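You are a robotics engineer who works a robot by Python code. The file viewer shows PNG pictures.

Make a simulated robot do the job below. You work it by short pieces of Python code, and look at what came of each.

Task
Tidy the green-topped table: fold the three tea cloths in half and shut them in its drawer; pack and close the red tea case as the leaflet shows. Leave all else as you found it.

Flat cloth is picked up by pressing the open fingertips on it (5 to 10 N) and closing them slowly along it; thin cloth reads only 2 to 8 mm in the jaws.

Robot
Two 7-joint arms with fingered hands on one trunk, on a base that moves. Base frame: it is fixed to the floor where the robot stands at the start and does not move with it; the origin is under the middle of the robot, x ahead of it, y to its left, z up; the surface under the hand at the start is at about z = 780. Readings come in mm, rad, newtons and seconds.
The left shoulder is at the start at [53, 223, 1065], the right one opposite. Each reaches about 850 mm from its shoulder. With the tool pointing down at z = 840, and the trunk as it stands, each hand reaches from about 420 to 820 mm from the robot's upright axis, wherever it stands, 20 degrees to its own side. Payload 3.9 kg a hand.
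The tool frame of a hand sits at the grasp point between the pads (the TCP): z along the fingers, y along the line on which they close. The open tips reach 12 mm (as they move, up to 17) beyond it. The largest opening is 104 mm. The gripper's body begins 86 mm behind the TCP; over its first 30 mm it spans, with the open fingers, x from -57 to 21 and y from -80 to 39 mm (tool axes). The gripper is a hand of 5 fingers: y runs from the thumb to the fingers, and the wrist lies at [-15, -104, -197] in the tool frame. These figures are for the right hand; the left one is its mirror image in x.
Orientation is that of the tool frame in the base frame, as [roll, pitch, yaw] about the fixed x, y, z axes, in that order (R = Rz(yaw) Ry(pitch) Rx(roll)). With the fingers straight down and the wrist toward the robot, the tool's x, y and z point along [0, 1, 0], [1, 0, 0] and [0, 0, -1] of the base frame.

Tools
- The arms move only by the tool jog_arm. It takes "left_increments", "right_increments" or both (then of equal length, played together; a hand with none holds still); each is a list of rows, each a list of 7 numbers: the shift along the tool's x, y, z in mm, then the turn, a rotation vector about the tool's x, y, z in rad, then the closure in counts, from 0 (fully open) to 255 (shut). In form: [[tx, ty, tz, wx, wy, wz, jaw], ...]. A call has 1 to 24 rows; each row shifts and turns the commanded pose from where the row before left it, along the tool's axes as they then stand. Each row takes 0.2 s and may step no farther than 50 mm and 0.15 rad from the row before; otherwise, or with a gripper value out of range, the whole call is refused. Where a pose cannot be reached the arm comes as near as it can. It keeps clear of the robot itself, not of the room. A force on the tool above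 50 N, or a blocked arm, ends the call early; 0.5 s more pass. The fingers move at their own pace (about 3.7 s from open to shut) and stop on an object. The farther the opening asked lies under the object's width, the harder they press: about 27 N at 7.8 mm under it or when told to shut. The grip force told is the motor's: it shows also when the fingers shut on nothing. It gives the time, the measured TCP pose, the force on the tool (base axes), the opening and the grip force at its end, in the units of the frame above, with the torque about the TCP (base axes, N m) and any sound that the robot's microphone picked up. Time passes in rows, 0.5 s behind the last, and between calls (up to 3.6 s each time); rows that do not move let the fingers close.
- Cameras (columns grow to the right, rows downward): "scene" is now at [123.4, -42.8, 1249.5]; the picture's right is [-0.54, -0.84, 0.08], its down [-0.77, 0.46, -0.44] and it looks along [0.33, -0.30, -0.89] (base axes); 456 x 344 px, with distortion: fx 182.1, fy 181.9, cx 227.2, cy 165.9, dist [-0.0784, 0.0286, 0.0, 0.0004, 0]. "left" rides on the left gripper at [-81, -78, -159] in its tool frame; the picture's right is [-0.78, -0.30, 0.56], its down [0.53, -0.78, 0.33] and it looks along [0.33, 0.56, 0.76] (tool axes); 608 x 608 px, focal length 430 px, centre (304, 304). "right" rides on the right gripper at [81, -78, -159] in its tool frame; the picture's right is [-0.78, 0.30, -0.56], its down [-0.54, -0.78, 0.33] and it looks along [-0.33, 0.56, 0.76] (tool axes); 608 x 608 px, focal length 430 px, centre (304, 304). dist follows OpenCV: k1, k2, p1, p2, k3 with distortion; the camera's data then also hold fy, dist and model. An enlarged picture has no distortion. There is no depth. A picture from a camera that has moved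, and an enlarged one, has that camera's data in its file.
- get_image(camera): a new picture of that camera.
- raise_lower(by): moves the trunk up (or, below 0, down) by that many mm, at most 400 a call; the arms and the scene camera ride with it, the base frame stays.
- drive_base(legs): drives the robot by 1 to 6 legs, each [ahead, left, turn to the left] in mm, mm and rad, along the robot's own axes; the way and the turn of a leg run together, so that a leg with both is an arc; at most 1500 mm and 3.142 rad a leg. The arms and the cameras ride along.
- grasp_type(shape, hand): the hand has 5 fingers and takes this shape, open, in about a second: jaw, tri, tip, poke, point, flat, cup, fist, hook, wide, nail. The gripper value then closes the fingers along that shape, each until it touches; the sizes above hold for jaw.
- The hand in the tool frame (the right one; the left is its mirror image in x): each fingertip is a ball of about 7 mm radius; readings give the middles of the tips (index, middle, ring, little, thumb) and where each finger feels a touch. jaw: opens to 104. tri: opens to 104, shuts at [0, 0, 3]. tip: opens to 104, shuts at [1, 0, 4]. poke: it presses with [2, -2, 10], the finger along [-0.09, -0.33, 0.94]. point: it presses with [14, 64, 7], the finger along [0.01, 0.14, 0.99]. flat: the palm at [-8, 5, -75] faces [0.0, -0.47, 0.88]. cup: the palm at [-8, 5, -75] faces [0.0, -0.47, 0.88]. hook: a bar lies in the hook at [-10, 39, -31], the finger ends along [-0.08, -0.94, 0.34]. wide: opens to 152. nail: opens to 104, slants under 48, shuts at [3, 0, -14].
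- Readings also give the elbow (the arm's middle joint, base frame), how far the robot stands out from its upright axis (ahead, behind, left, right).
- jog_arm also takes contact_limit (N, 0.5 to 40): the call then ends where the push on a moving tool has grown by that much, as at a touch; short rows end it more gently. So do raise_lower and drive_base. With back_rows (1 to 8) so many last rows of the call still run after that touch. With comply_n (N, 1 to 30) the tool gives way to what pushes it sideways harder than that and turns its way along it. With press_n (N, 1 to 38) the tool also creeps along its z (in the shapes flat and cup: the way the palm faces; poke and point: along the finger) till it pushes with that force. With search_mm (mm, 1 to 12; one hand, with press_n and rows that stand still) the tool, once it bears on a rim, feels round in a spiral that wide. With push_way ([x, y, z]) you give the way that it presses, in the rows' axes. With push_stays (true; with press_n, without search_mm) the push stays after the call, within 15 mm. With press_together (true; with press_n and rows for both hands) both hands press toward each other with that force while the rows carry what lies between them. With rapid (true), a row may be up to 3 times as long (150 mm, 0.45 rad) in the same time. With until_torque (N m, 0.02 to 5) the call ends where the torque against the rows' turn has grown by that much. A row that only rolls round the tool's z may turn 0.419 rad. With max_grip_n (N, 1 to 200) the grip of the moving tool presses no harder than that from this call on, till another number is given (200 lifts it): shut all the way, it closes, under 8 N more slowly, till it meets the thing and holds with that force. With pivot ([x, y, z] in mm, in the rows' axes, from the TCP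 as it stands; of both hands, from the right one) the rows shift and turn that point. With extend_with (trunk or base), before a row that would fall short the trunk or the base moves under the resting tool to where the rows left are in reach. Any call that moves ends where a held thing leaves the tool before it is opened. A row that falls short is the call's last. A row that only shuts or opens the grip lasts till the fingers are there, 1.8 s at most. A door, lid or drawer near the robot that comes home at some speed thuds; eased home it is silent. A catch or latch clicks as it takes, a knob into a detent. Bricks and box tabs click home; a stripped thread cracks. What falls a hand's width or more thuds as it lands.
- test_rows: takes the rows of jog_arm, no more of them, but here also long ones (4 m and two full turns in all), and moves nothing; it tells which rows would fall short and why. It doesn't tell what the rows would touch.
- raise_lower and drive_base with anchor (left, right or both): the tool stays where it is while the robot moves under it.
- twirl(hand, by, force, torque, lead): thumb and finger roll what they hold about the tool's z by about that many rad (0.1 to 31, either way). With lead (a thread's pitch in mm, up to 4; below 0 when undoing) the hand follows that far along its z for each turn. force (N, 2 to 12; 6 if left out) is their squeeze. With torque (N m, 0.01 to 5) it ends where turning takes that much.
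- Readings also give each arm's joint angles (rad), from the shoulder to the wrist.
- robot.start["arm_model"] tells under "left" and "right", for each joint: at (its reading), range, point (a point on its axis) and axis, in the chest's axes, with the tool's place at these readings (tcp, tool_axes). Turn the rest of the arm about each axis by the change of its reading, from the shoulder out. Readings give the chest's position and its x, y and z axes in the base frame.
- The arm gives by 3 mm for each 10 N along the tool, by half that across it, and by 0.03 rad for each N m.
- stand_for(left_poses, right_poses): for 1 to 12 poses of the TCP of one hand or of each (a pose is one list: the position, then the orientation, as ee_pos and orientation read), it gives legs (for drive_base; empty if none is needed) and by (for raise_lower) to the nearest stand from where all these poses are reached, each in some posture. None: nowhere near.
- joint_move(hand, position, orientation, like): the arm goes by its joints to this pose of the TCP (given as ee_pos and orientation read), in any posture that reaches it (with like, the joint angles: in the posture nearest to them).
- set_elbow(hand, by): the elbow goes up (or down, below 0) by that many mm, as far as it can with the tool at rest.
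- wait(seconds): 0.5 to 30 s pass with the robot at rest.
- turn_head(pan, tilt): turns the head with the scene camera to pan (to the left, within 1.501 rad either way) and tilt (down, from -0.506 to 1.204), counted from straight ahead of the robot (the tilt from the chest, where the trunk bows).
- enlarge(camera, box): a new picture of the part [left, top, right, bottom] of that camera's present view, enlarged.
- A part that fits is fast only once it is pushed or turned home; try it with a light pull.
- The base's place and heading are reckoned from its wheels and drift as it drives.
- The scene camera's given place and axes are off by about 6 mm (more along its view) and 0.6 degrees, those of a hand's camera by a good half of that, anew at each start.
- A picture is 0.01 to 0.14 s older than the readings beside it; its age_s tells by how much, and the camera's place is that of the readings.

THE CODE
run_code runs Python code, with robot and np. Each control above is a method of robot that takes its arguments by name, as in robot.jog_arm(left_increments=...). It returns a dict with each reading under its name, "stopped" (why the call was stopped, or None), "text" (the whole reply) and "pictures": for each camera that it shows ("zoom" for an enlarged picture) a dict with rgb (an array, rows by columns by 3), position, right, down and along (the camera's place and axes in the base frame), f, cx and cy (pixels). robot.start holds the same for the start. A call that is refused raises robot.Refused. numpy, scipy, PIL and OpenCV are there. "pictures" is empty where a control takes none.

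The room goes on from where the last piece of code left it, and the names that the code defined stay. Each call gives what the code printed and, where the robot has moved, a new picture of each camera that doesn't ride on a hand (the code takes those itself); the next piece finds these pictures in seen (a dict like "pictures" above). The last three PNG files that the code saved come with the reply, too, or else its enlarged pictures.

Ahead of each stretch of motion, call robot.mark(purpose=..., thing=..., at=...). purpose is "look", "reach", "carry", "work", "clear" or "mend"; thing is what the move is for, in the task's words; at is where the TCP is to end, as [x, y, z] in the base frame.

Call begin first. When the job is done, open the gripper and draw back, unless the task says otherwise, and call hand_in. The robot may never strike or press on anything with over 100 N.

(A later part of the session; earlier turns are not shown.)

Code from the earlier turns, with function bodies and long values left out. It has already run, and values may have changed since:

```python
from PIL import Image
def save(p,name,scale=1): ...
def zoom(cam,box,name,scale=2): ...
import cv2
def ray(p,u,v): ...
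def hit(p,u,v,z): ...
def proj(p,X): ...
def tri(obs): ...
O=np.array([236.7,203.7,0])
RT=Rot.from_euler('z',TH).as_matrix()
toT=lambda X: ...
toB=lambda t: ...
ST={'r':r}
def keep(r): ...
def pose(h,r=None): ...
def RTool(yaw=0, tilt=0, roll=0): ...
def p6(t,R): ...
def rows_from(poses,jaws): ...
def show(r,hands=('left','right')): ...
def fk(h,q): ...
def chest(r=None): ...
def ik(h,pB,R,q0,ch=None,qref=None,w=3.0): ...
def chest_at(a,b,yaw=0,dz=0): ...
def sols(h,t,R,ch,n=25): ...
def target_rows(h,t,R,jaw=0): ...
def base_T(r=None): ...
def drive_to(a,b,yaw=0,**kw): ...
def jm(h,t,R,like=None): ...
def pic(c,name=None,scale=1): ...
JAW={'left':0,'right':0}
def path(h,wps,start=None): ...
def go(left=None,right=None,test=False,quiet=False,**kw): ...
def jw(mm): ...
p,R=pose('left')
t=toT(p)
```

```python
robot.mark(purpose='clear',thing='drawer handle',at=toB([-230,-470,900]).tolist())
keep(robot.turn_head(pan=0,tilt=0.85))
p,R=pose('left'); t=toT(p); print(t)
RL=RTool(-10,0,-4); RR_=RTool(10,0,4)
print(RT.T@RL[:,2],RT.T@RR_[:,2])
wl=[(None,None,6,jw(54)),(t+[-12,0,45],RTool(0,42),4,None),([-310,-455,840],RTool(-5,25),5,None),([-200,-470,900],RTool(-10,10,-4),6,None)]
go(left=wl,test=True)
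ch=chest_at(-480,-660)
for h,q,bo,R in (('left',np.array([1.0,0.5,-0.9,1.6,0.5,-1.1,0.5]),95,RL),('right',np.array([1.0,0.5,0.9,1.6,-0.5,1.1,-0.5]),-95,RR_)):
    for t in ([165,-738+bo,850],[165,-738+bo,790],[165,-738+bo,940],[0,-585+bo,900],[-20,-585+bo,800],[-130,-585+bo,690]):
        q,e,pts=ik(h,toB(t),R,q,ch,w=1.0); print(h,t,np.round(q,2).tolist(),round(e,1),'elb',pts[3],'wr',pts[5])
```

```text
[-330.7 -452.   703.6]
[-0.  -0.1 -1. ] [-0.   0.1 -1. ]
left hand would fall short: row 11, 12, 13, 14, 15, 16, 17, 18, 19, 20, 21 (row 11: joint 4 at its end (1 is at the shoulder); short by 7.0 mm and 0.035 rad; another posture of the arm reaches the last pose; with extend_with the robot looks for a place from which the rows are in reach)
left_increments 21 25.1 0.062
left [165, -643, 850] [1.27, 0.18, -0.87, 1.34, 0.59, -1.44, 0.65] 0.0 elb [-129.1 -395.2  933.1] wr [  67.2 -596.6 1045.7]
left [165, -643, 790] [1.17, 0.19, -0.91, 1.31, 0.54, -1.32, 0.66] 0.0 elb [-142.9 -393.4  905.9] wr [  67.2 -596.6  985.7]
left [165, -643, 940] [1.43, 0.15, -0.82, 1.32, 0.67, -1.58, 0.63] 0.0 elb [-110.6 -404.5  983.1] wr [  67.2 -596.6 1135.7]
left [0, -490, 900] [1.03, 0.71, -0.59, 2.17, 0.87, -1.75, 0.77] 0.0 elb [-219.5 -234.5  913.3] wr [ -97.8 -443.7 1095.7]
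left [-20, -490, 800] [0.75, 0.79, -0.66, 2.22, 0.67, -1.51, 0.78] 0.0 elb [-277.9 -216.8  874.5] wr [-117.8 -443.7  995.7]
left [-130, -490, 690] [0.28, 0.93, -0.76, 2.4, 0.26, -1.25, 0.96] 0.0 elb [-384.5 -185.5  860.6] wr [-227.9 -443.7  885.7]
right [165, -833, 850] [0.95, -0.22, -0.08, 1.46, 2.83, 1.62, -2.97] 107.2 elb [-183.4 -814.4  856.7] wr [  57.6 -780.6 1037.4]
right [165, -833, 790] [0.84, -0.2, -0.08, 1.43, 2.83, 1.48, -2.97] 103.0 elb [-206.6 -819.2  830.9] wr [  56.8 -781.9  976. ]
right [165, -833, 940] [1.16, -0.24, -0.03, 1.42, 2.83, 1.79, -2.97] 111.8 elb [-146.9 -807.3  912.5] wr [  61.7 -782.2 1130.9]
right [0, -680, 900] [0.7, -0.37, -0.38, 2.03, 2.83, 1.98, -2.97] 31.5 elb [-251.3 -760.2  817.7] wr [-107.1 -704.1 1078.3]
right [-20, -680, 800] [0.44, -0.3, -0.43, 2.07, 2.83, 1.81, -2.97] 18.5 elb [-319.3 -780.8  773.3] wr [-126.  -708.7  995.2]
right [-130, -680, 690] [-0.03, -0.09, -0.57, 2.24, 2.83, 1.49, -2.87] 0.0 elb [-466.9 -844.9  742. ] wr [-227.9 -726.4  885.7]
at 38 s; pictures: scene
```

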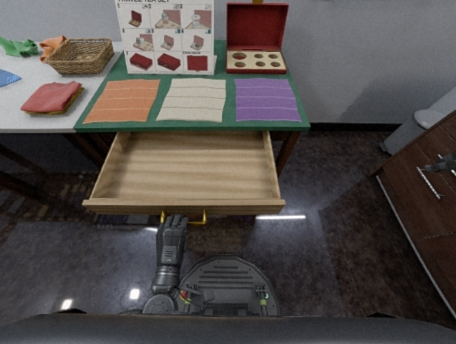

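```python
p,R=pose('left'); t=toT(p)
wl=[(None,None,6,jw(54)),(t+[-12,-3,45],RTool(0,52),3,None),([-315,-485,805],RTool(0,55),3,None),([-190,-520,835],RTool(-4,40,-1),5,None),([-20,-555,875],RTool(-10,5,-4),7,None)]
go(left=wl,test=True)
q=np.array(ST['r']['right_joint angles'])
for t in ([-206,-1080,967],[-100,-1000,930],[30,-900,890],[165,-833,850],[165,-833,790],[165,-833,940],[0,-680,900],[-20,-680,800],[-130,-680,690]):
    q,e,pts=ik('right',toB(t),RR_,q,ch,w=1.0); print(t,np.round(q,2).tolist(),round(e,1),'elb',pts[3],'wr',pts[5])
```

```text
left hand would fall short: row 9 (row 9: the arm would meet the robot's body; short by 15.0 mm and 0.017 rad; another posture of the arm reaches the last pose; with extend_with the robot looks for a place from which the rows are in reach)
left_increments 24 30.0 0.089
[-206, -1080, 967] [-0.14, 1.0, 1.21, 2.33, 1.63, -1.9, 0.19] 0.0 elb [ -464.7 -1172.2   910.1] wr [ -303.8 -1126.5  1162.8]
[-100, -1000, 930] [-0.29, 1.41, 0.77, 2.33, 1.43, -1.31, 0.52] 0.0 elb [ -430.9 -1211.1  1023.7] wr [ -197.8 -1046.4  1125.8]
[30, -900, 890] [-0.82, 2.1, 0.9, 2.04, 1.29, -0.82, 0.97] 0.0 elb [ -271.1 -1159.5  1157.1] wr [ -67.8 -946.4 1085.8]
[165, -833, 850] [-1.11, 2.53, 1.01, 1.47, 1.43, -0.69, 0.86] 0.0 elb [ -158.1 -1058.4  1140.9] wr [  67.2 -879.4 1045.8]
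[165, -833, 790] [-1.12, 2.54, 0.85, 1.52, 1.29, -0.51, 1.03] 19.6 elb [ -157.4 -1059.5  1135.1] wr [  51.5 -893.1  991.9]
[165, -833, 940] [-0.95, 2.54, 1.04, 1.45, 1.63, -0.82, 0.72] 0.0 elb [ -173.3 -1057.6  1183.1] wr [  67.2 -879.4 1135.8]
[0, -680, 900] [-1.12, 2.54, 1.34, 2.1, 1.11, -1.15, 1.49] 29.3 elb [ -157.5 -1055.9  1144.1] wr [-102.1 -761.7 1096.6]
[-20, -680, 800] [-1.12, 2.54, 1.04, 2.18, 0.83, -0.95, 1.73] 51.7 elb [ -157.1 -1057.7  1138.4] wr [-119.7 -785.1 1011.4]
[-130, -680, 690] [-1.12, 2.54, 0.7, 2.4, 0.4, -0.9, 2.13] 104.6 elb [ -157.9 -1061.4  1132.7] wr [-196.4 -827.1  944.3]
at 38 s; pictures: scene
```

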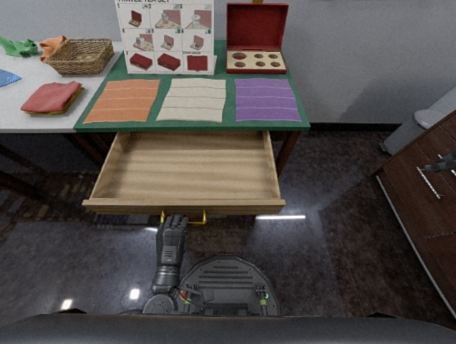

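```python
wl=[(None,None,6,jw(54)),(t0:=toT(pose('left')[0])+[-9,0,45],RTool(0,47),3,None),([-312,-465,803],RTool(0,52),3,None),([-190,-510,835],RTool(-4,40,-1),5,None),([-20,-555,875],RTool(-10,5,-4),7,None)]
go(left=wl,test=True)
qR,e,pts=ik('right',toB([150,-833,850]),RR_,np.array([1.3,0.25,1.0,1.34,-0.59,-1.44,-0.65]),ch,w=1.0);print(qR,e,pts[3])
q0=np.array(ST['r']['right_joint angles'])
for s in np.linspace(0,1,11):
    p,R,pts=fk('right',q0+(qR-q0)*s); print(round(s,1),toT(ch[1]@p+ch[0]),np.round(RT.T@ch[1]@R[:,2],2),toT(ch[1]@pts[3]+ch[0]))
```

```text
left hand would fall short: row 13, 14, 15, 16, 17, 18, 19, 20, 21, 22, 23, 24 (row 13: the arm would meet the robot's body; short by 14.0 mm and 0.035 rad; another posture of the arm reaches the last pose; with extend_with the robot looks for a place from which the rows are in reach)
left_increments 24 30.2 0.089
[ 1.  -0.4  0.4  1.5 -0.3 -1.7 -0.5] 0.005915542109138671 [-179.1 -774.7  880.4]
0.0 [ -206.4 -1080.1   969.5] [-0. -0. -1.] [ -466.  -1177.2   919.9]
0.1 [ -180.8 -1115.6   955.4] [ 0.1  0.1 -1. ] [ -454.6 -1152.8   876.8]
0.2 [ -155.3 -1144.    929.2] [ 0.2  0.1 -1. ] [ -433.4 -1123.    838.7]
0.3 [ -126.2 -1159.3   893.7] [ 0.2  0.2 -1. ] [ -403.8 -1088.2   808.1]
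0.4 [  -91.1 -1157.3   854.3] [ 0.2  0.2 -0.9] [ -368.1 -1049.2   786.8]
0.5 [  -49.6 -1136.2   817.7] [ 0.2  0.3 -0.9] [ -328.9 -1006.7   776.3]
0.6 [   -3.6 -1096.8   790.6] [ 0.1  0.3 -0.9] [-289.  -961.7  777.2]
0.7 [   43.5 -1042.2   778.4] [ 0.1  0.3 -0.9] [-251.5 -915.   789.2]
0.8 [  87.3 -976.7  783.9] [ 0.   0.3 -1. ] [-219.1 -867.5  811.7]
0.9 [ 123.9 -905.5  808.1] [-0.   0.2 -1. ] [-194.3 -820.4  842.8]
1.0 [ 150. -833.  850.] [-0.   0.1 -1. ] [-179.1 -774.7  880.4]
at 38 s; pictures: scene
```

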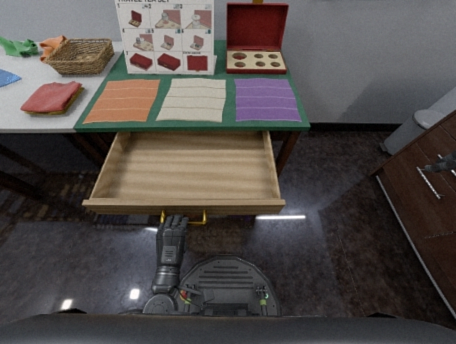

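```python
for b1,b2,tl in ((-450,-455,52),(-440,-440,50),(-435,-420,48)):
    wl=[(None,None,6,jw(54)),(toT(pose('left')[0])+[-9,0,45],RTool(0,47),3,None),([-312,b1,803],RTool(0,tl),3,None),([-190,b2,820],RTool(-3,42,-1),5,None),([-20,-520,870],RTool(-10,10,-4),7,None)]
    go(left=wl,test=True)
def ik2(h,t,R,qref,ch=None):
    q,e,pts=ik(h,toB(t),R,np.array(qref,float),ch,w=20.0); q,e,pts=ik(h,toB(t),R,q,ch,w=3.0); return q,e,pts
qR,e,pts=ik2('right',[120,-833,900],RR_,[1.35,0.3,1.1,1.4,-0.7,-1.35,-0.7],ch);print(np.round(qR,2).tolist(),e,pts[3])
for s in np.linspace(0,1,11):
    p,R,pts=fk('right',q0+(qR-q0)*s); print(round(s,1),toT(ch[1]@p+ch[0]),toT(ch[1]@pts[3]+ch[0]))
```

```text
left hand would fall short: row 13, 14 (row 13: joint 4 at its end (1 is at the shoulder); short by 12.0 mm and 0.035 rad; another posture of the arm reaches the last pose; with extend_with the robot looks for a place from which the rows are in reach)
left_increments 24 29.2 0.083
left hand would fall short: row 12, 13, 14 (row 12: joint 4 at its end (1 is at the shoulder); short by 16.0 mm and 0.017 rad; another posture of the arm reaches the last pose; with extend_with the robot looks for a place from which the rows are in reach)
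left_increments 24 31.2 0.083
left hand would fall short: row 11, 12, 13, 14 (row 11: joint 4 at its end (1 is at the shoulder); short by 7.0 mm and 0.0 rad; another posture of the arm reaches the last pose; with extend_with the robot looks for a place from which the rows are in reach)
left_increments 24 35.1 0.083
[1.05, -0.37, 0.37, 1.68, -0.29, -1.86, -0.45] 0.001436382774819776 [-173.  -773.7  889.5]
0.0 [ -206.4 -1080.1   969.5] [ -466.  -1177.2   919.9]
0.1 [ -183.9 -1112.7   953.4] [ -453.9 -1152.8   876.7]
0.2 [ -160.3 -1136.4   927.2] [ -431.6 -1122.9   838.6]
0.3 [ -132.5 -1146.8   894.4] [ -400.9 -1088.1   808.2]
0.4 [  -98.5 -1140.7   860.3] [ -364.  -1049.    787.6]
0.5 [  -58.6 -1117.3   831.1] [ -323.6 -1006.4   778. ]
0.6 [  -14.9 -1078.    812.6] [-282.7 -961.2  780.1]
0.7 [   28.9 -1025.7   809. ] [-244.5 -914.3  793.7]
0.8 [  68.6 -964.6  822.6] [-211.9 -866.8  817.7]
0.9 [ 100.1 -899.   853.4] [-187.4 -819.6  850.5]
1.0 [ 120. -833.  900.] [-173.  -773.7  889.5]
at 38 s; pictures: scene
```

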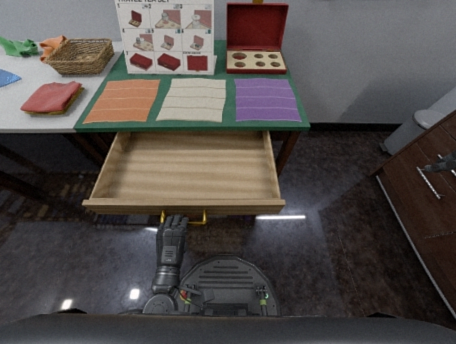

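```python
for q,e in sorted(sols('right',[120,-833,900],RR_,ch,40),key=lambda x:x[1][2]):
    if q[5]<0: print(np.round(q,2).tolist(),e)
for z1,b1,b2,tl,tl2 in ((797,-455,-470,54,50),(797,-460,-480,55,52)):
    wl=[(None,None,6,jw(54)),(toT(pose('left')[0])+[-9,0,45],RTool(0,47),3,None),([-312,b1,z1],RTool(0,tl),3,None),([-190,b2,812],RTool(-2,tl2,-1),5,None),([-20,-520,870],RTool(-10,12,-4),7,None)]
    go(left=wl,test=True)
```

```text
[0.99, -0.11, 0.09, 1.68, 0.04, -1.9, -0.15] [-170.2 -852.7  863.1]
[1.0, 0.14, -0.15, 1.68, 0.34, -1.85, 0.12] [-169.3 -927.5  865.9]
[1.0, 0.16, -0.18, 1.68, 0.37, -1.83, 0.15] [-169.4 -936.1  867.9]
[1.02, 0.24, -0.26, 1.68, 0.46, -1.8, 0.23] [-169.5 -958.1  874.6]
[1.03, 0.28, -0.31, 1.68, 0.51, -1.78, 0.28] [-169.7 -971.8  880.2]
[1.05, -0.36, 0.35, 1.68, -0.27, -1.86, -0.43] [-172.8 -778.   887.1]
[1.06, 0.35, -0.38, 1.68, 0.58, -1.74, 0.34] [-170.1 -990.2  889.4]
[1.06, 0.35, -0.38, 1.68, 0.58, -1.74, 0.34] [-170.1 -991.3  890. ]
[1.11, 0.45, -0.52, 1.68, 0.7, -1.66, 0.44] [ -171.1 -1020.4   909.7]
[1.4, 0.7, -1.01, 1.68, 0.99, -1.39, 0.69] [ -175.8 -1084.3   992.5]
[1.64, 0.78, -1.37, 1.68, 1.14, -1.2, 0.79] [ -179.6 -1101.1  1051. ]
[2.07, 0.75, -1.97, 1.68, 1.36, -0.88, 0.91] [ -186. -1094.  1145.]
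[-0.87, 2.49, 0.87, 1.68, 1.49, -0.69, 0.96] [ -189.8 -1071.5  1195.7]
[-0.81, 2.54, 0.77, 1.68, 1.54, -0.62, 0.96] [ -191.1 -1060.3  1212.4]
[-0.81, 2.54, 0.77, 1.68, 1.54, -0.62, 0.96] [ -191.1 -1060.3  1212.5]
[-0.81, 2.54, 0.77, 1.68, 1.54, -0.62, 0.96] [ -191.1 -1060.3  1212.5]
every row is in reach
left_increments 24 28.4 0.098
every row is in reach
left_increments 24 28.5 0.103
at 38 s; pictures: scene
```

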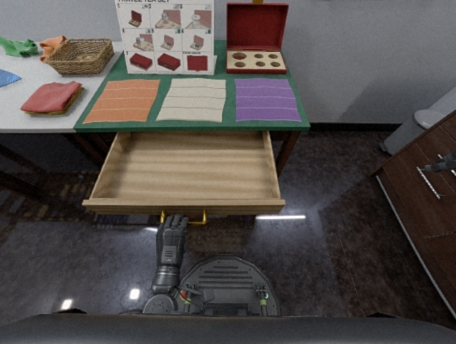

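```python
wl=[(None,None,6,jw(54)),(toT(pose('left')[0])+[-9,0,45],RTool(0,47),3,None),([-312,-455,801],RTool(0,54),3,None),([-190,-470,814],RTool(-2,50,-1),5,None),([-20,-520,870],RTool(-10,12,-4),7,None)]
r=go(left=wl)
qR,e,pts=ik2('right',[120,-833,900],RR_,[1.3,0.6,-0.85,1.68,0.9,-1.5,0.6],ch);print(np.round(qR,2).tolist(),e,pts[3])
for s in np.linspace(0,1,11):
    p,R,pts=fk('right',q0+(qR-q0)*s); print(round(s,1),toT(ch[1]@p+ch[0]),toT(ch[1]@pts[3]+ch[0]))
```

```text
stopped: None t 41.7 base [-625.6 -577.7] -0.004 chest [-611.9 -579.  1069.7]
  left T [-329.7 -452.   703.3] z [0.74, 0.02, -0.67] y [0.67, -0.05, 0.74] F [-0.   0.2 -0.2] w 52.5 g 0.2 elb [-656.9 -160.2  815. ] q [-0.225, 0.688, -1.052, 2.22, -1.546, -1.168, 1.609]
  > left hand out of reach, approached as far as the arm can: row 1 (row 1: the arm can't take that pose from this posture; short by 0.0 mm and 0.052 rad)
  > left joints allow a turn about the tool's z of: [1.571, -0.349]
[1.28, 0.63, -0.83, 1.68, 0.9, -1.49, 0.62] 3.718884594356508e-05 [ -174.  -1067.8   962.1]
0.0 [ -206.4 -1080.1   969.5] [ -466.  -1177.2   919.9]
0.1 [ -173.2 -1072.3   957.3] [ -443.1 -1169.9   902.2]
0.2 [ -137.3 -1059.1   945.2] [ -416.5 -1161.7   888.2]
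0.3 [  -99.7 -1039.7   934. ] [ -386.7 -1152.5   878.5]
0.4 [  -61.9 -1014.3   924.3] [ -354.8 -1142.3   873.9]
0.5 [ -25.2 -983.8  916.5] [ -321.7 -1131.3   874.7]
0.6 [   9.1 -949.9  910.5] [ -288.4 -1119.5   881.2]
0.7 [  40.4 -914.9  906. ] [ -256.  -1107.1   893.5]
0.8 [  68.7 -881.7  902.5] [ -225.5 -1094.2   911.4]
0.9 [  94.8 -853.5  900.3] [ -197.8 -1081.1   934.4]
1.0 [ 120. -833.  900.] [ -174.  -1067.8   962.1]
at 42 s; pictures: scene
```

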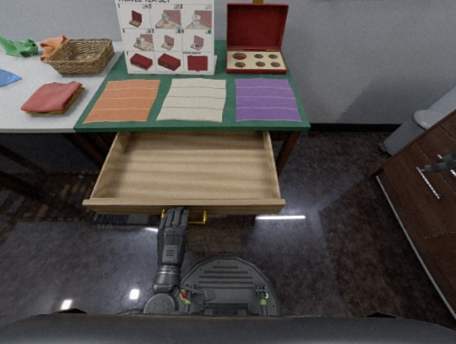

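```python
wl=[(toT(pose('left')[0])+[-8,0,45],RTool(0,47),4,jw(54)),([-312,-455,801],RTool(0,54),3,None),([-190,-470,814],RTool(-2,50,-1),5,None),([-20,-520,870],RTool(-10,12,-4),8,None)]
t=robot.test_rows(left_increments=path('left',wl))['text'];print(t)
if 'every row' in t: r=go(left=wl)
```

```text
every row is in reach
left fingertips at the last pose, as now bent (base frame): [[141.0, -315.0, 876.0], [147.0, -299.0, 875.0], [153.0, -283.0, 877.0], [159.0, -268.0, 889.0], [80.0, -285.0, 862.0]]
stopped: None t 46.8 base [-625.6 -577.7] -0.004 chest [-609.5 -579.5 1069.1]
  left T [ -22.  -515.   872.1] z [0.19, -0.1, -0.98] y [0.97, -0.15, 0.2] F [0.1 0.1 0.2] w 52.5 g 0.2 elb [-319.6 -276.7  866. ] q [1.0, 0.279, -0.642, 1.791, 0.365, -1.517, 0.613]
  > left joints allow a turn about the tool's z of: [3.316, -1.222]
at 47 s; pictures: scene
```

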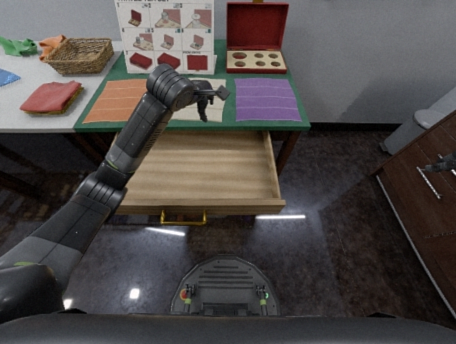

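```python
robot.mark(purpose='reach',thing='purple tea cloth',at=toB([165,-643,790]).tolist())
r=drive_to(-490,-660); show(r)
S8=pic('scene'); 
Z8=zoom('scene',[205,55,315,145],'z1.png',2)
L8=pic('left','l.png',1.5)
```

```text
stopped: None t 48.6 base [-492.8 -660.5] 0.009 chest [-478.1 -661.5 1069.1]
  left T [ 108.9 -594.8  871.6] z [0.19, -0.1, -0.98] y [0.97, -0.15, 0.2] F [0.2 0.  0.1] w 52.5 g 0.1 elb [-190.7 -357.4  866. ] q [1.002, 0.279, -0.642, 1.789, 0.365, -1.518, 0.613]
  right T [ -217.9 -1079.2   966.1] z [-0.0, 0.0, -1.0] y [1.0, -0.0, -0.0] F [ 0.2 -0.6  0.2] w 103.7 g 0.0 elb [ -478.3 -1173.9   918. ] q [-0.159, 1.037, 1.225, 2.419, 1.518, -1.927, 0.361]
at 49 s; pictures: scene, z1.png, l.png
```

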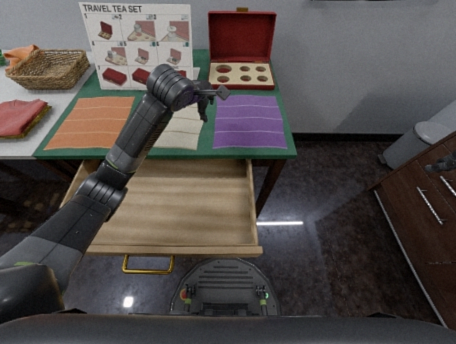

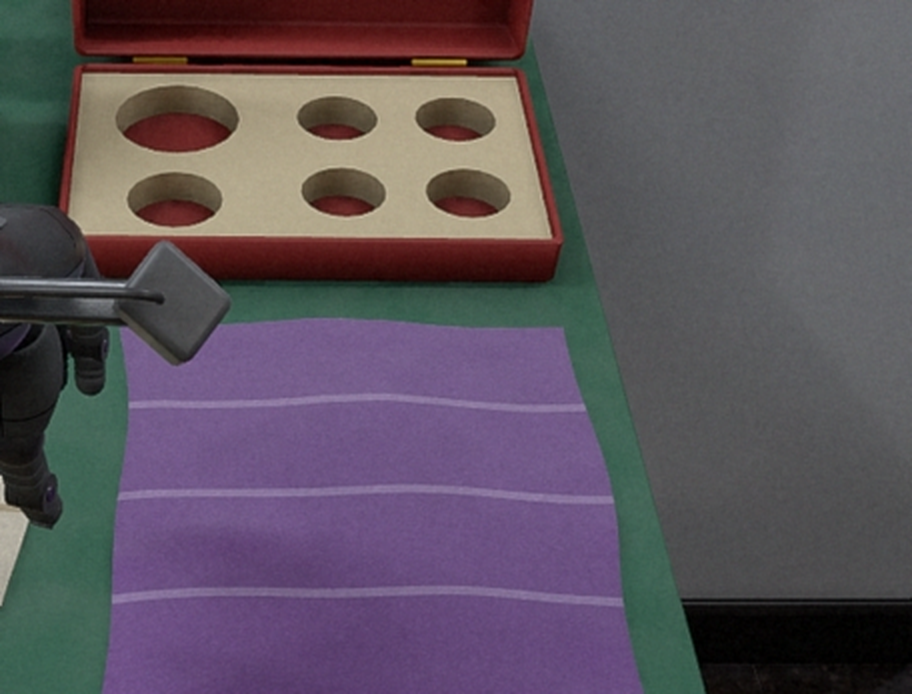

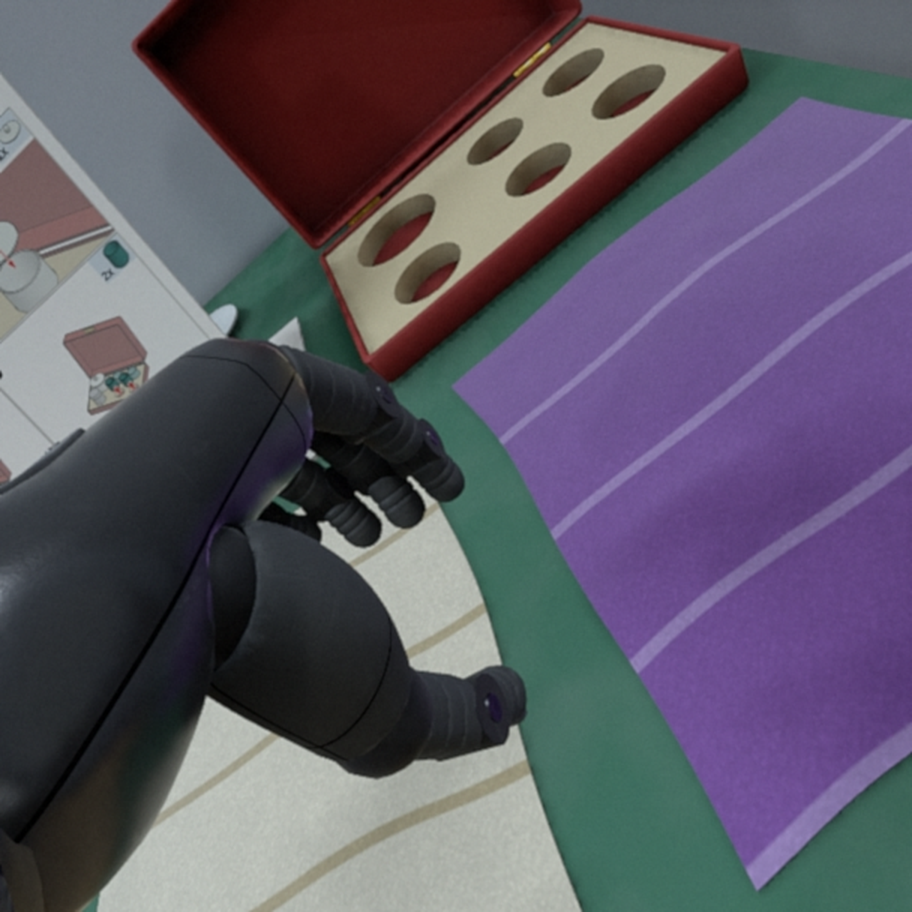

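```python
zoom('left',[100,160,220,280],'z1.png',1)
def ortho(p,a0,a1,b0,b1,z,s=2.0,grid=50):
    A,B=np.meshgrid(np.arange(a1,a0,-1/s),np.arange(b1,b0,-1/s),indexing='ij')
    X=np.stack([A,B,np.full_like(A,z)],-1)@RT.T+O-p['position']
    w=X@p['along'];x=X@p['right']/w;y=X@p['down']/w
    if 'dist' in p:
        k1,k2,p1,p2,k3=p['dist']; r2=x*x+y*y; q=1+k1*r2+k2*r2*r2
        x,y=x*q+2*p1*x*y+p2*(r2+2*x*x), y*q+p1*(r2+2*y*y)+2*p2*x*y
    u=(p['f']*x+p['cx']-0.5).astype('f4');v=(p.get('fy',p['f'])*y+p['cy']-0.5).astype('f4');u[w<0]=-1
    im=cv2.remap(p['rgb'],u,v,cv2.INTER_CUBIC).copy()
    if grid:
        ov=im.copy()
        for a in range(int(np.ceil(a0/grid)*grid),int(a1)+1,grid):
            yy=int((a1-a)*s);cv2.line(ov,(0,yy),(im.shape[1],yy),(255,255,0),1)
        for b in range(int(np.ceil(b0/grid)*grid),int(b1)+1,grid):
            xx=int((b1-b)*s);cv2.line(ov,(xx,0),(xx,im.shape[0]),(255,255,0),1)
        im=cv2.addWeighted(im,.7,ov,.3,0)
        for a in range(int(np.ceil(a0/grid)*grid),int(a1)+1,grid): cv2.putText(im,str(a),(2,int((a1-a)*s)-2),0,.4,(255,255,0),1)
        for b in range(int(np.ceil(b0/grid)*grid),int(b1)+1,grid): cv2.putText(im,str(b),(int((b1-b)*s)+2,12),0,.4,(255,255,0),1)
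    return im
Z9=robot.enlarge(camera='scene',box=[195,85,305,168])['pictures']['zoom']
Image.fromarray(np.hstack([ortho(Z9,-20,340,-900,-580,782,1.8),ortho(L8,-20,340,-900,-580,782,1.8)])).save('o.png')
for n,(u,v) in dict(far=(453,386),mid=(555,538),near=(758,890),farR=(801,97)).items(): print(n,toT(hit(L8,u/1.5,v/1.5,782)))
print('white thing',toT(hit(L8,228/1.5,316/1.5,785)))
```

```text
far [ 305.7 -605.3  782. ]
mid [ 168.2 -609.8  782. ]
near [  24.7 -606.6  782. ]
farR [ 310.1 -854.2  782. ]
white thing [ 640.3 -441.   785. ]
at 49 s; pictures: z1.png, o.png
```

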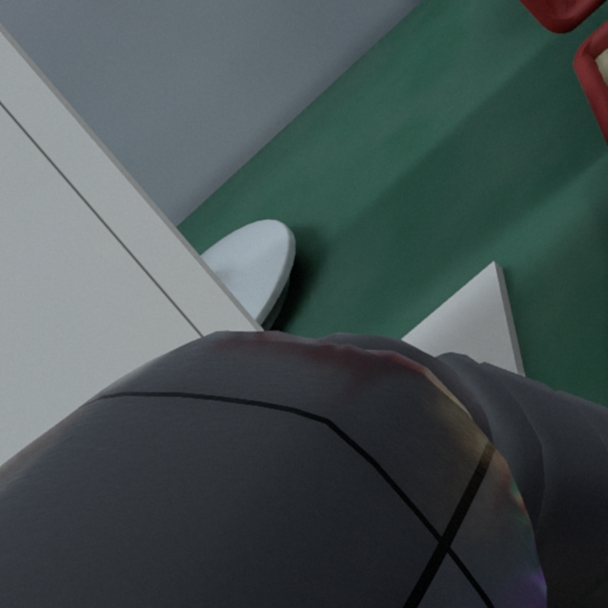

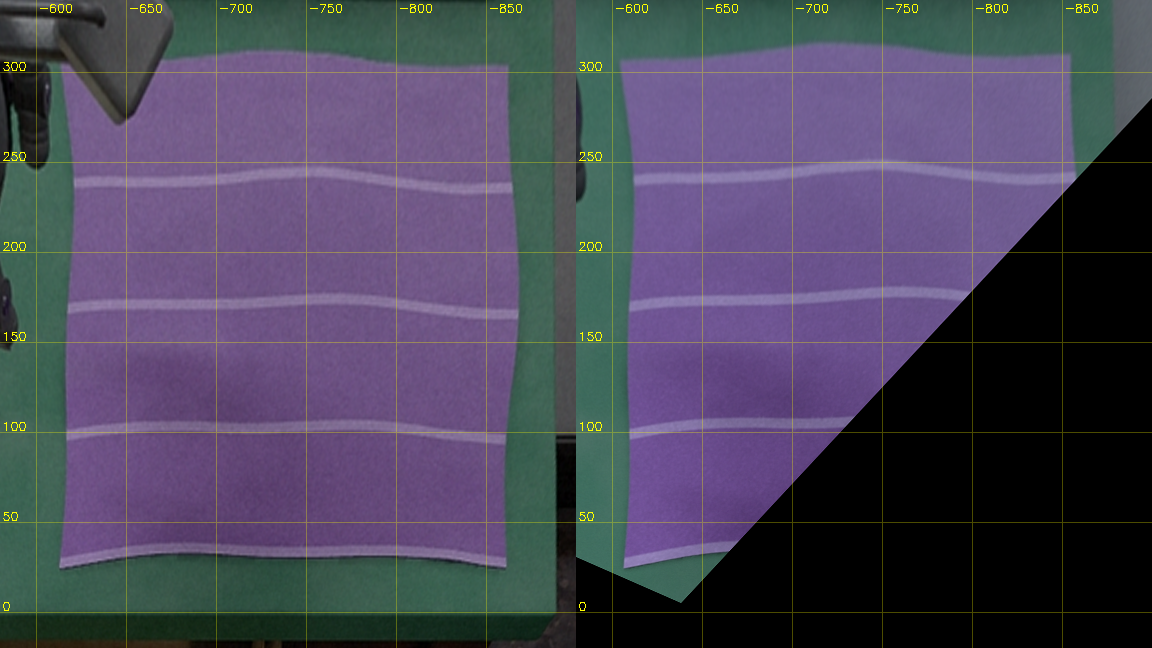

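```python
RL=RTool(-5,2,-5); RR_=RTool(5,2,5)
qR,e,pts=ik2('right',[120,-840,900],RR_,[1.3,0.6,-0.85,1.68,0.9,-1.5,0.6])
robot.mark(purpose='reach',thing='purple tea cloth',at=toB([168,-834,790]).tolist())
r=jm('right',[120,-840,900],RR_,qR)
wl=[([170,-634,825],RL,10,jw(54))]; wr=[([168,-834,825],RR_,10,jw(54))]
go(left=wl,right=wr,test=True)
r=go(left=wl,right=wr)
L9=pic('left');R9=pic('right')
Image.fromarray(np.hstack([L9['rgb'],R9['rgb']])).save('lr.png')
Image.fromarray(np.hstack([ortho(L9,-20,340,-900,-580,782,1.8),ortho(R9,-20,340,-900,-580,782,1.8)])).save('o.png')
print(r['left_fingertips'],r['right_fingertips'])
```

```text
every row is in reach
left_increments 10 8.7 0.018
right_increments 10 8.9 0.0
stopped: None t 55.6 base [-492.7 -660.5] 0.009 chest [-476.2 -660.3 1068.7]
  left T [ 169.6 -635.   824.6] z [0.03, -0.09, -1.0] y [1.0, -0.09, 0.03] F [0.  0.  0.4] w 52.5 g 0.0 elb [-154.9 -412.3  902. ] q [1.162, 0.113, -0.742, 1.309, 0.403, -1.412, 0.639]
  right T [ 167.9 -834.6  825.6] z [0.03, 0.09, -1.0] y [1.0, 0.08, 0.03] F [-0.1 -0.7  0.2] w 53.6 g 0.0 elb [ -182.6 -1037.7   930. ] q [1.196, 0.539, -0.845, 1.45, 0.745, -1.285, 0.59]
  > left joints allow a turn about the tool's z of: [1.396, -1.396]
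  > right joints allow a turn about the tool's z of: [1.92, -1.396]
[[-5.5, 33.5, 4.2], [11.6, 34.1, 4.2], [28.4, 34.3, 0.8], [42.8, 37.5, -12.2], [0.4, -34.6, 3.3]] [[5.5, 33.8, 3.8], [-11.0, 33.9, 3.7], [-26.1, 34.8, -0.8], [-43.3, 36.4, -12.6], [-0.6, -35.0, 2.8]]
at 56 s; pictures: scene, lr.png, o.png
```

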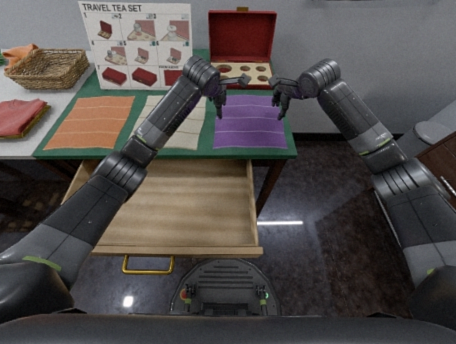

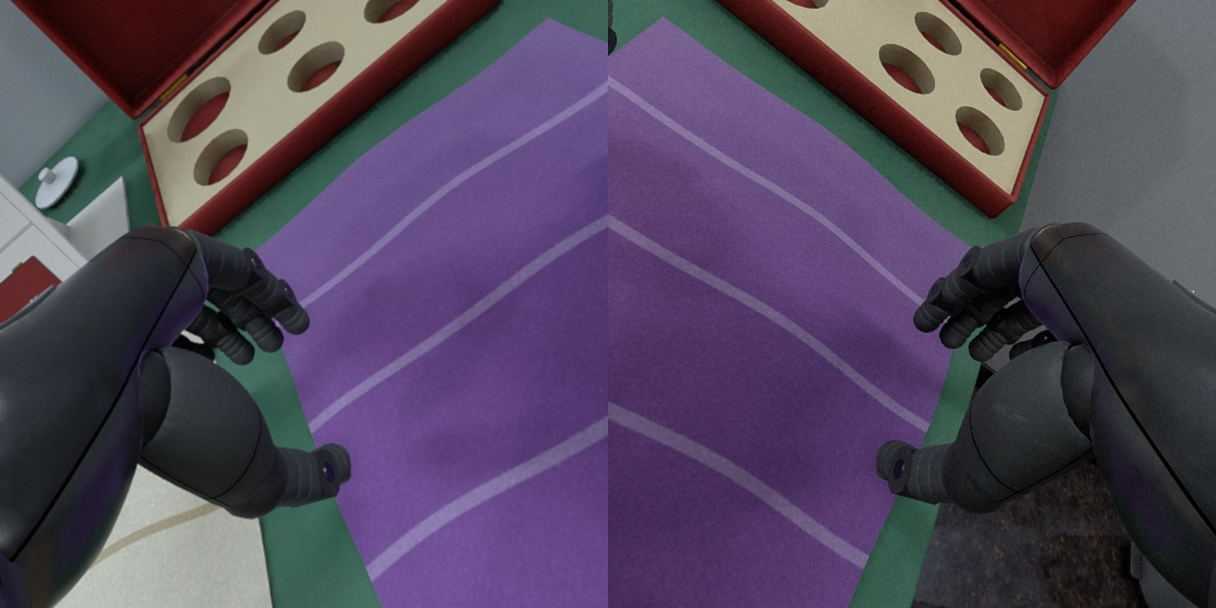

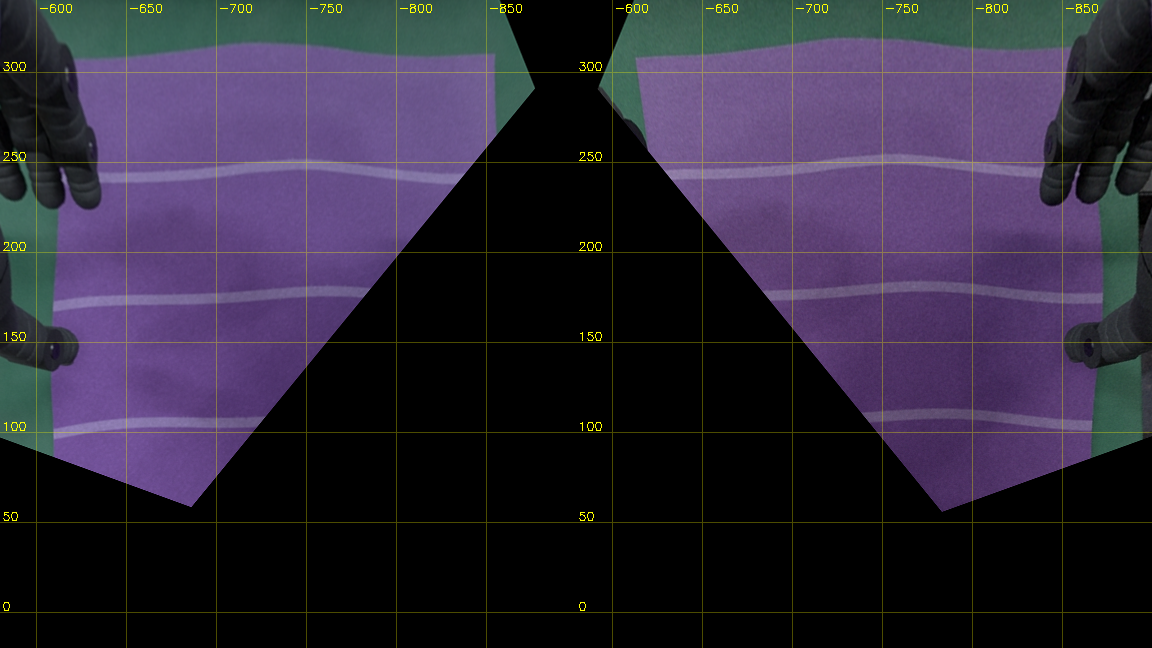

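```python
r=go(left=[([170.5,-638,797],RL,5,None)],right=[([171,-840,797],RR_,5,None)])
def still(n,j): return [[0,0,0,0,0,0,int(j)] for _ in range(n)]
robot.mark(purpose='work',thing='purple tea cloth',at=toB([171,-840,790]).tolist())
r=keep(robot.jog_arm(left_increments=still(5,jw(54)),right_increments=still(5,jw(54)),press_n=7)); show(r)
print(r['left_fingertips'],r['right_fingertips'])
def lr(name='lr.png'):
    a=pic('left');b=pic('right');Image.fromarray(np.hstack([a['rgb'],b['rgb']])).save(name);return a,b
_=lr()
```

```text
stopped: None t 57.8 base [-492.7 -660.5] 0.009 chest [-476.3 -660.2 1068.7]
  left T [ 170.2 -637.9  797.2] z [0.03, -0.09, -1.0] y [1.0, -0.08, 0.03] F [ 0.1  0.  -0.1] w 52.5 g 0.1 elb [-161.8 -413.7  890. ] q [1.121, 0.11, -0.75, 1.283, 0.38, -1.353, 0.644]
  right T [ 170.8 -839.6  797. ] z [0.03, 0.09, -1.0] y [1.0, 0.08, 0.03] F [-0.4 -0.3  0.2] w 53.6 g 0.2 elb [ -188.9 -1036.9   918. ] q [1.152, 0.538, -0.85, 1.417, 0.724, -1.22, 0.574]
  > left joints allow a turn about the tool's z of: [1.396, -1.222]
  > right joints allow a turn about the tool's z of: [1.745, -1.396]
stopped: None t 59.5 base [-492.7 -660.5] 0.009 chest [-478.6 -660.  1068.8]
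  left T [ 170.5 -638.6  793. ] z [0.03, -0.09, -1.0] y [1.0, -0.09, 0.03] F [-0.2  1.4  8. ] w 53.8 g 0.1 elb [-162.3 -415.9  890. ] q [1.119, 0.103, -0.75, 1.26, 0.38, -1.337, 0.639]
  right T [ 172.1 -839.   793.2] z [0.02, 0.09, -1.0] y [1.0, 0.09, 0.03] F [-0.3 -2.  10. ] w 54.9 g 0.0 elb [ -187.6 -1033.6   918. ] q [1.152, 0.527, -0.85, 1.389, 0.726, -1.21, 0.562]
  > left_mean force: [0.07, 0.64, 5.3]
  > right_mean force: [-0.48, -1.15, 5.41]
  > left joints allow a turn about the tool's z of: [1.396, -1.222]
  > right joints allow a turn about the tool's z of: [1.745, -1.396]
[[-5.5, 33.5, 4.2], [11.6, 34.1, 4.2], [28.4, 34.3, 0.8], [42.8, 37.5, -12.2], [1.2, -35.3, 2.6]] [[5.5, 33.8, 3.8], [-11.0, 33.9, 3.7], [-26.1, 34.8, -0.8], [-43.3, 36.4, -12.6], [-0.6, -35.0, 2.8]]
at 59 s; pictures: scene, lr.png
```

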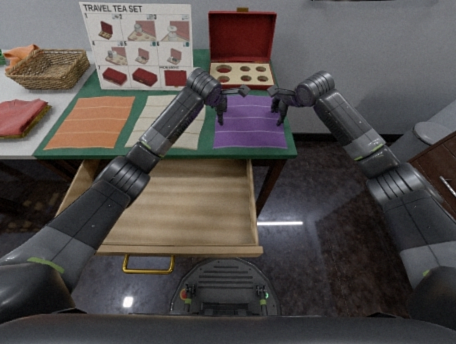

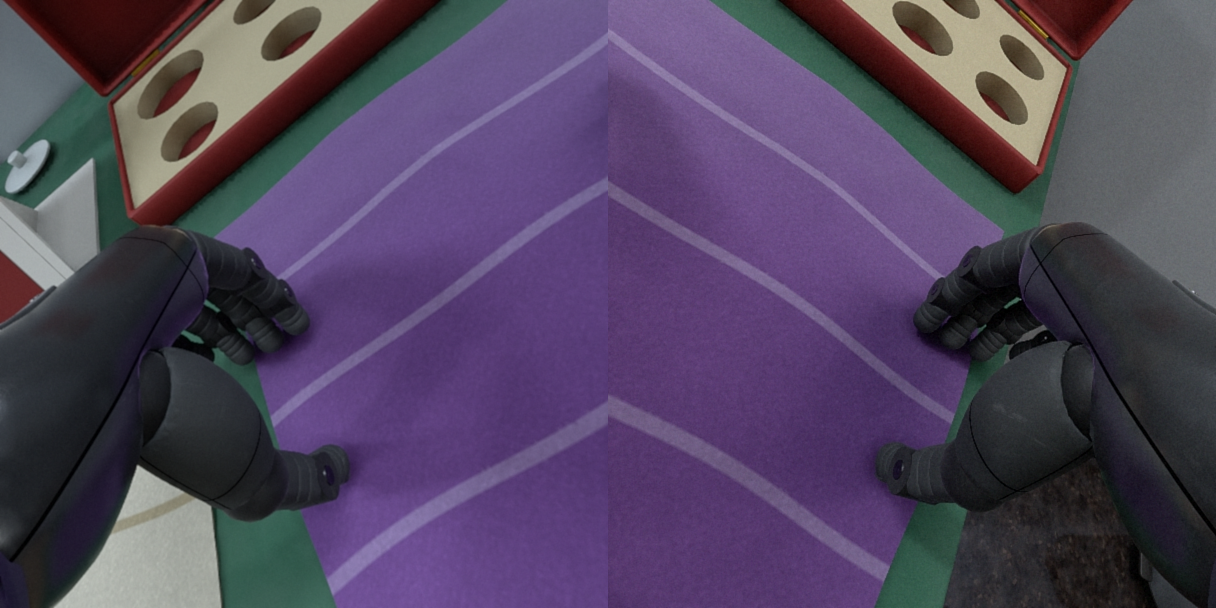

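```python
def closing(j0,j1,n,hold=3):
    return [[0,0,0,0,0,0,int(round(j))] for j in np.linspace(j0,j1,n+1)[1:]]+still(hold,j1)
rows=closing(jw(54),255,14,4)
r=keep(robot.jog_arm(left_increments=rows,right_increments=rows,press_n=7)); show(r); JAW.update(left=255,right=255)
print(r['left_fingertips'],r['right_fingertips'])
_=lr()
```

```text
stopped: stopped in row 16 (right hand): the held thing left the tool; the commanded pose is now the measured one t 65.9 base [-492.8 -660.6] 0.009 chest [-477.  -660.3 1068.5]
  left T [ 172.3 -638.9  792. ] z [0.04, -0.09, -0.99] y [1.0, -0.09, 0.05] F [ 0.6 -0.3  1.4] w 3.9 g 26.8 elb [-163.5 -415.1  888. ] q [1.112, 0.106, -0.754, 1.272, 0.367, -1.328, 0.644]
  right T [ 173.  -839.4  792. ] z [0.04, 0.09, -1.0] y [1.0, 0.08, 0.05] F [-1.3 -0.9  2.5] w 0.0 g 0.1 elb [ -190.1 -1036.1   915. ] q [1.141, 0.534, -0.846, 1.407, 0.712, -1.199, 0.572]
  > left_mean force: [0.77, -0.11, 6.62]
  > right_mean force: [1.7, -0.82, 6.22]
  > left joints allow a turn about the tool's z of: [1.396, -1.222]
  > right joints allow a turn about the tool's z of: [1.745, -1.396]
  > stopped in row 16 (right hand): the held thing left the tool; the commanded pose is now the measured one
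[[-3.0, 7.0, 3.0], [11.0, 10.3, 3.2], [28.3, 4.6, 0.0], [41.4, 7.1, -11.7], [4.0, 5.2, -3.6]] [[6.4, 4.3, 4.8], [-10.4, 5.7, 3.3], [-28.2, 3.3, 0.0], [-43.1, 2.1, -12.2], [-2.2, 8.8, -1.8]]
at 66 s; pictures: scene, lr.png
```

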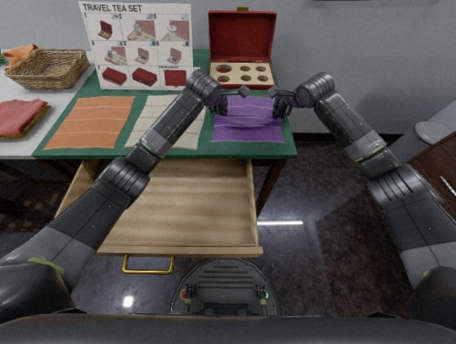

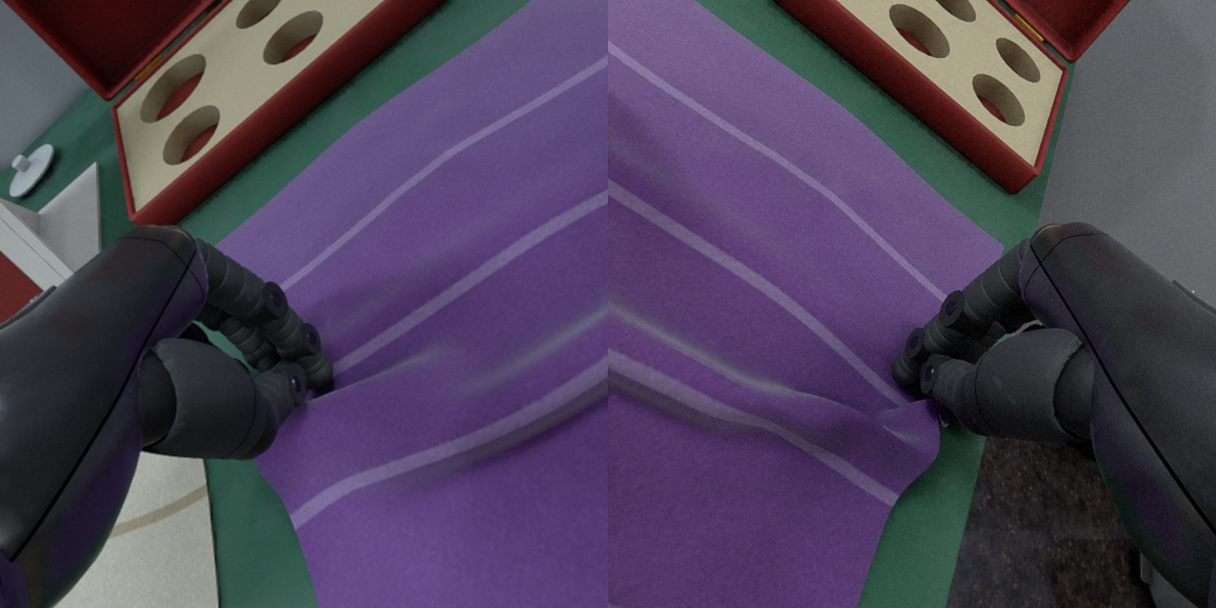

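```python
a=robot.enlarge(camera='left',box=[200,280,420,500])['pictures']['zoom'];b=robot.enlarge(camera='right',box=[190,280,410,500])['pictures']['zoom']
Image.fromarray(np.hstack([a['rgb'],b['rgb']])).save('lr.png')
Z=zoom('scene',[195,75,305,158],'z1.png',2.2)
Image.fromarray(ortho(Z,-20,340,-900,-580,782,2)).save('o.png')
```

```text
at 66 s; pictures: lr.png, z1.png, o.png
```

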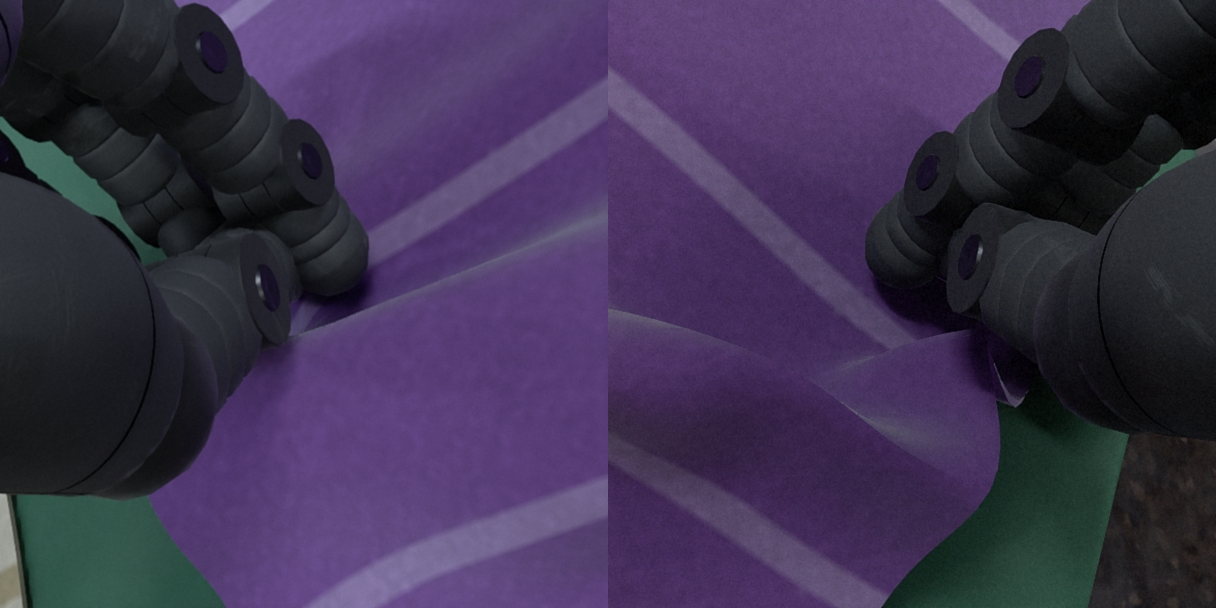

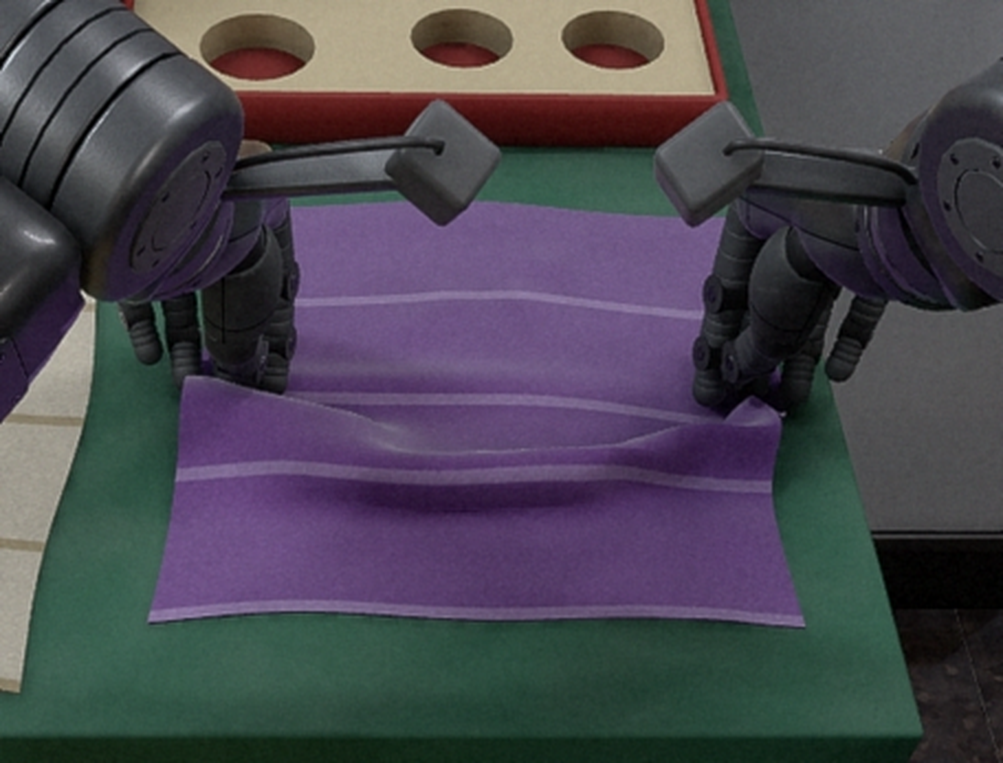

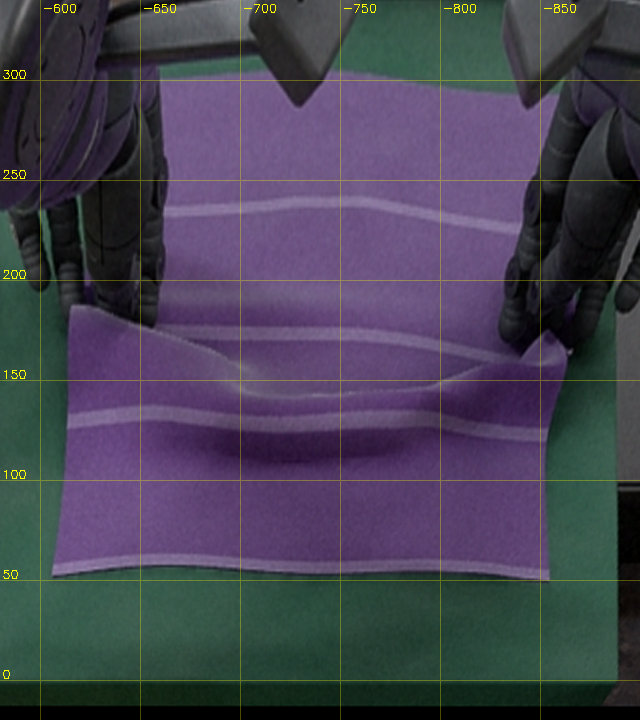

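```python
robot.mark(purpose='carry',thing='purple tea cloth',at=toB([165,-840,830]).tolist())
r=go(left=[([168,-638,830],RL,6,255)],right=[([168,-840,830],RR_,6,255)])
print(r['left_fingertips'],r['right_fingertips'])
_=lr()
Z=zoom('scene',[195,70,305,153],'z1.png',2.2)
```

```text
stopped: None t 67.8 base [-492.7 -660.5] 0.009 chest [-476.2 -660.2 1068.7]
  left T [ 168.4 -638.5  828.8] z [0.03, -0.09, -1.0] y [1.0, -0.09, 0.03] F [-0.1 -0.  -0.1] w 0.0 g 2.9 elb [-155.3 -415.4  902. ] q [1.162, 0.103, -0.728, 1.311, 0.396, -1.424, 0.637]
  right T [ 168.  -840.2  828.5] z [0.03, 0.09, -1.0] y [1.0, 0.08, 0.03] F [-0.4 -0.6 -0.1] w 0.0 g 3.1 elb [ -184.4 -1039.1   929. ] q [1.19, 0.545, -0.822, 1.45, 0.75, -1.29, 0.576]
  > left joints allow a turn about the tool's z of: [1.396, -1.396]
  > right joints allow a turn about the tool's z of: [1.92, -1.396]
[[-8.5, 1.7, 3.1], [11.5, 1.0, 2.6], [28.4, 2.6, 0.1], [41.9, 4.6, -11.7], [0.6, 11.0, -2.1]] [[9.4, 1.8, 2.8], [-12.8, 4.8, 3.9], [-28.4, 4.5, -0.6], [-43.8, 6.6, -11.8], [-0.7, 8.0, -0.2]]
at 69 s; pictures: scene, lr.png, z1.png
```

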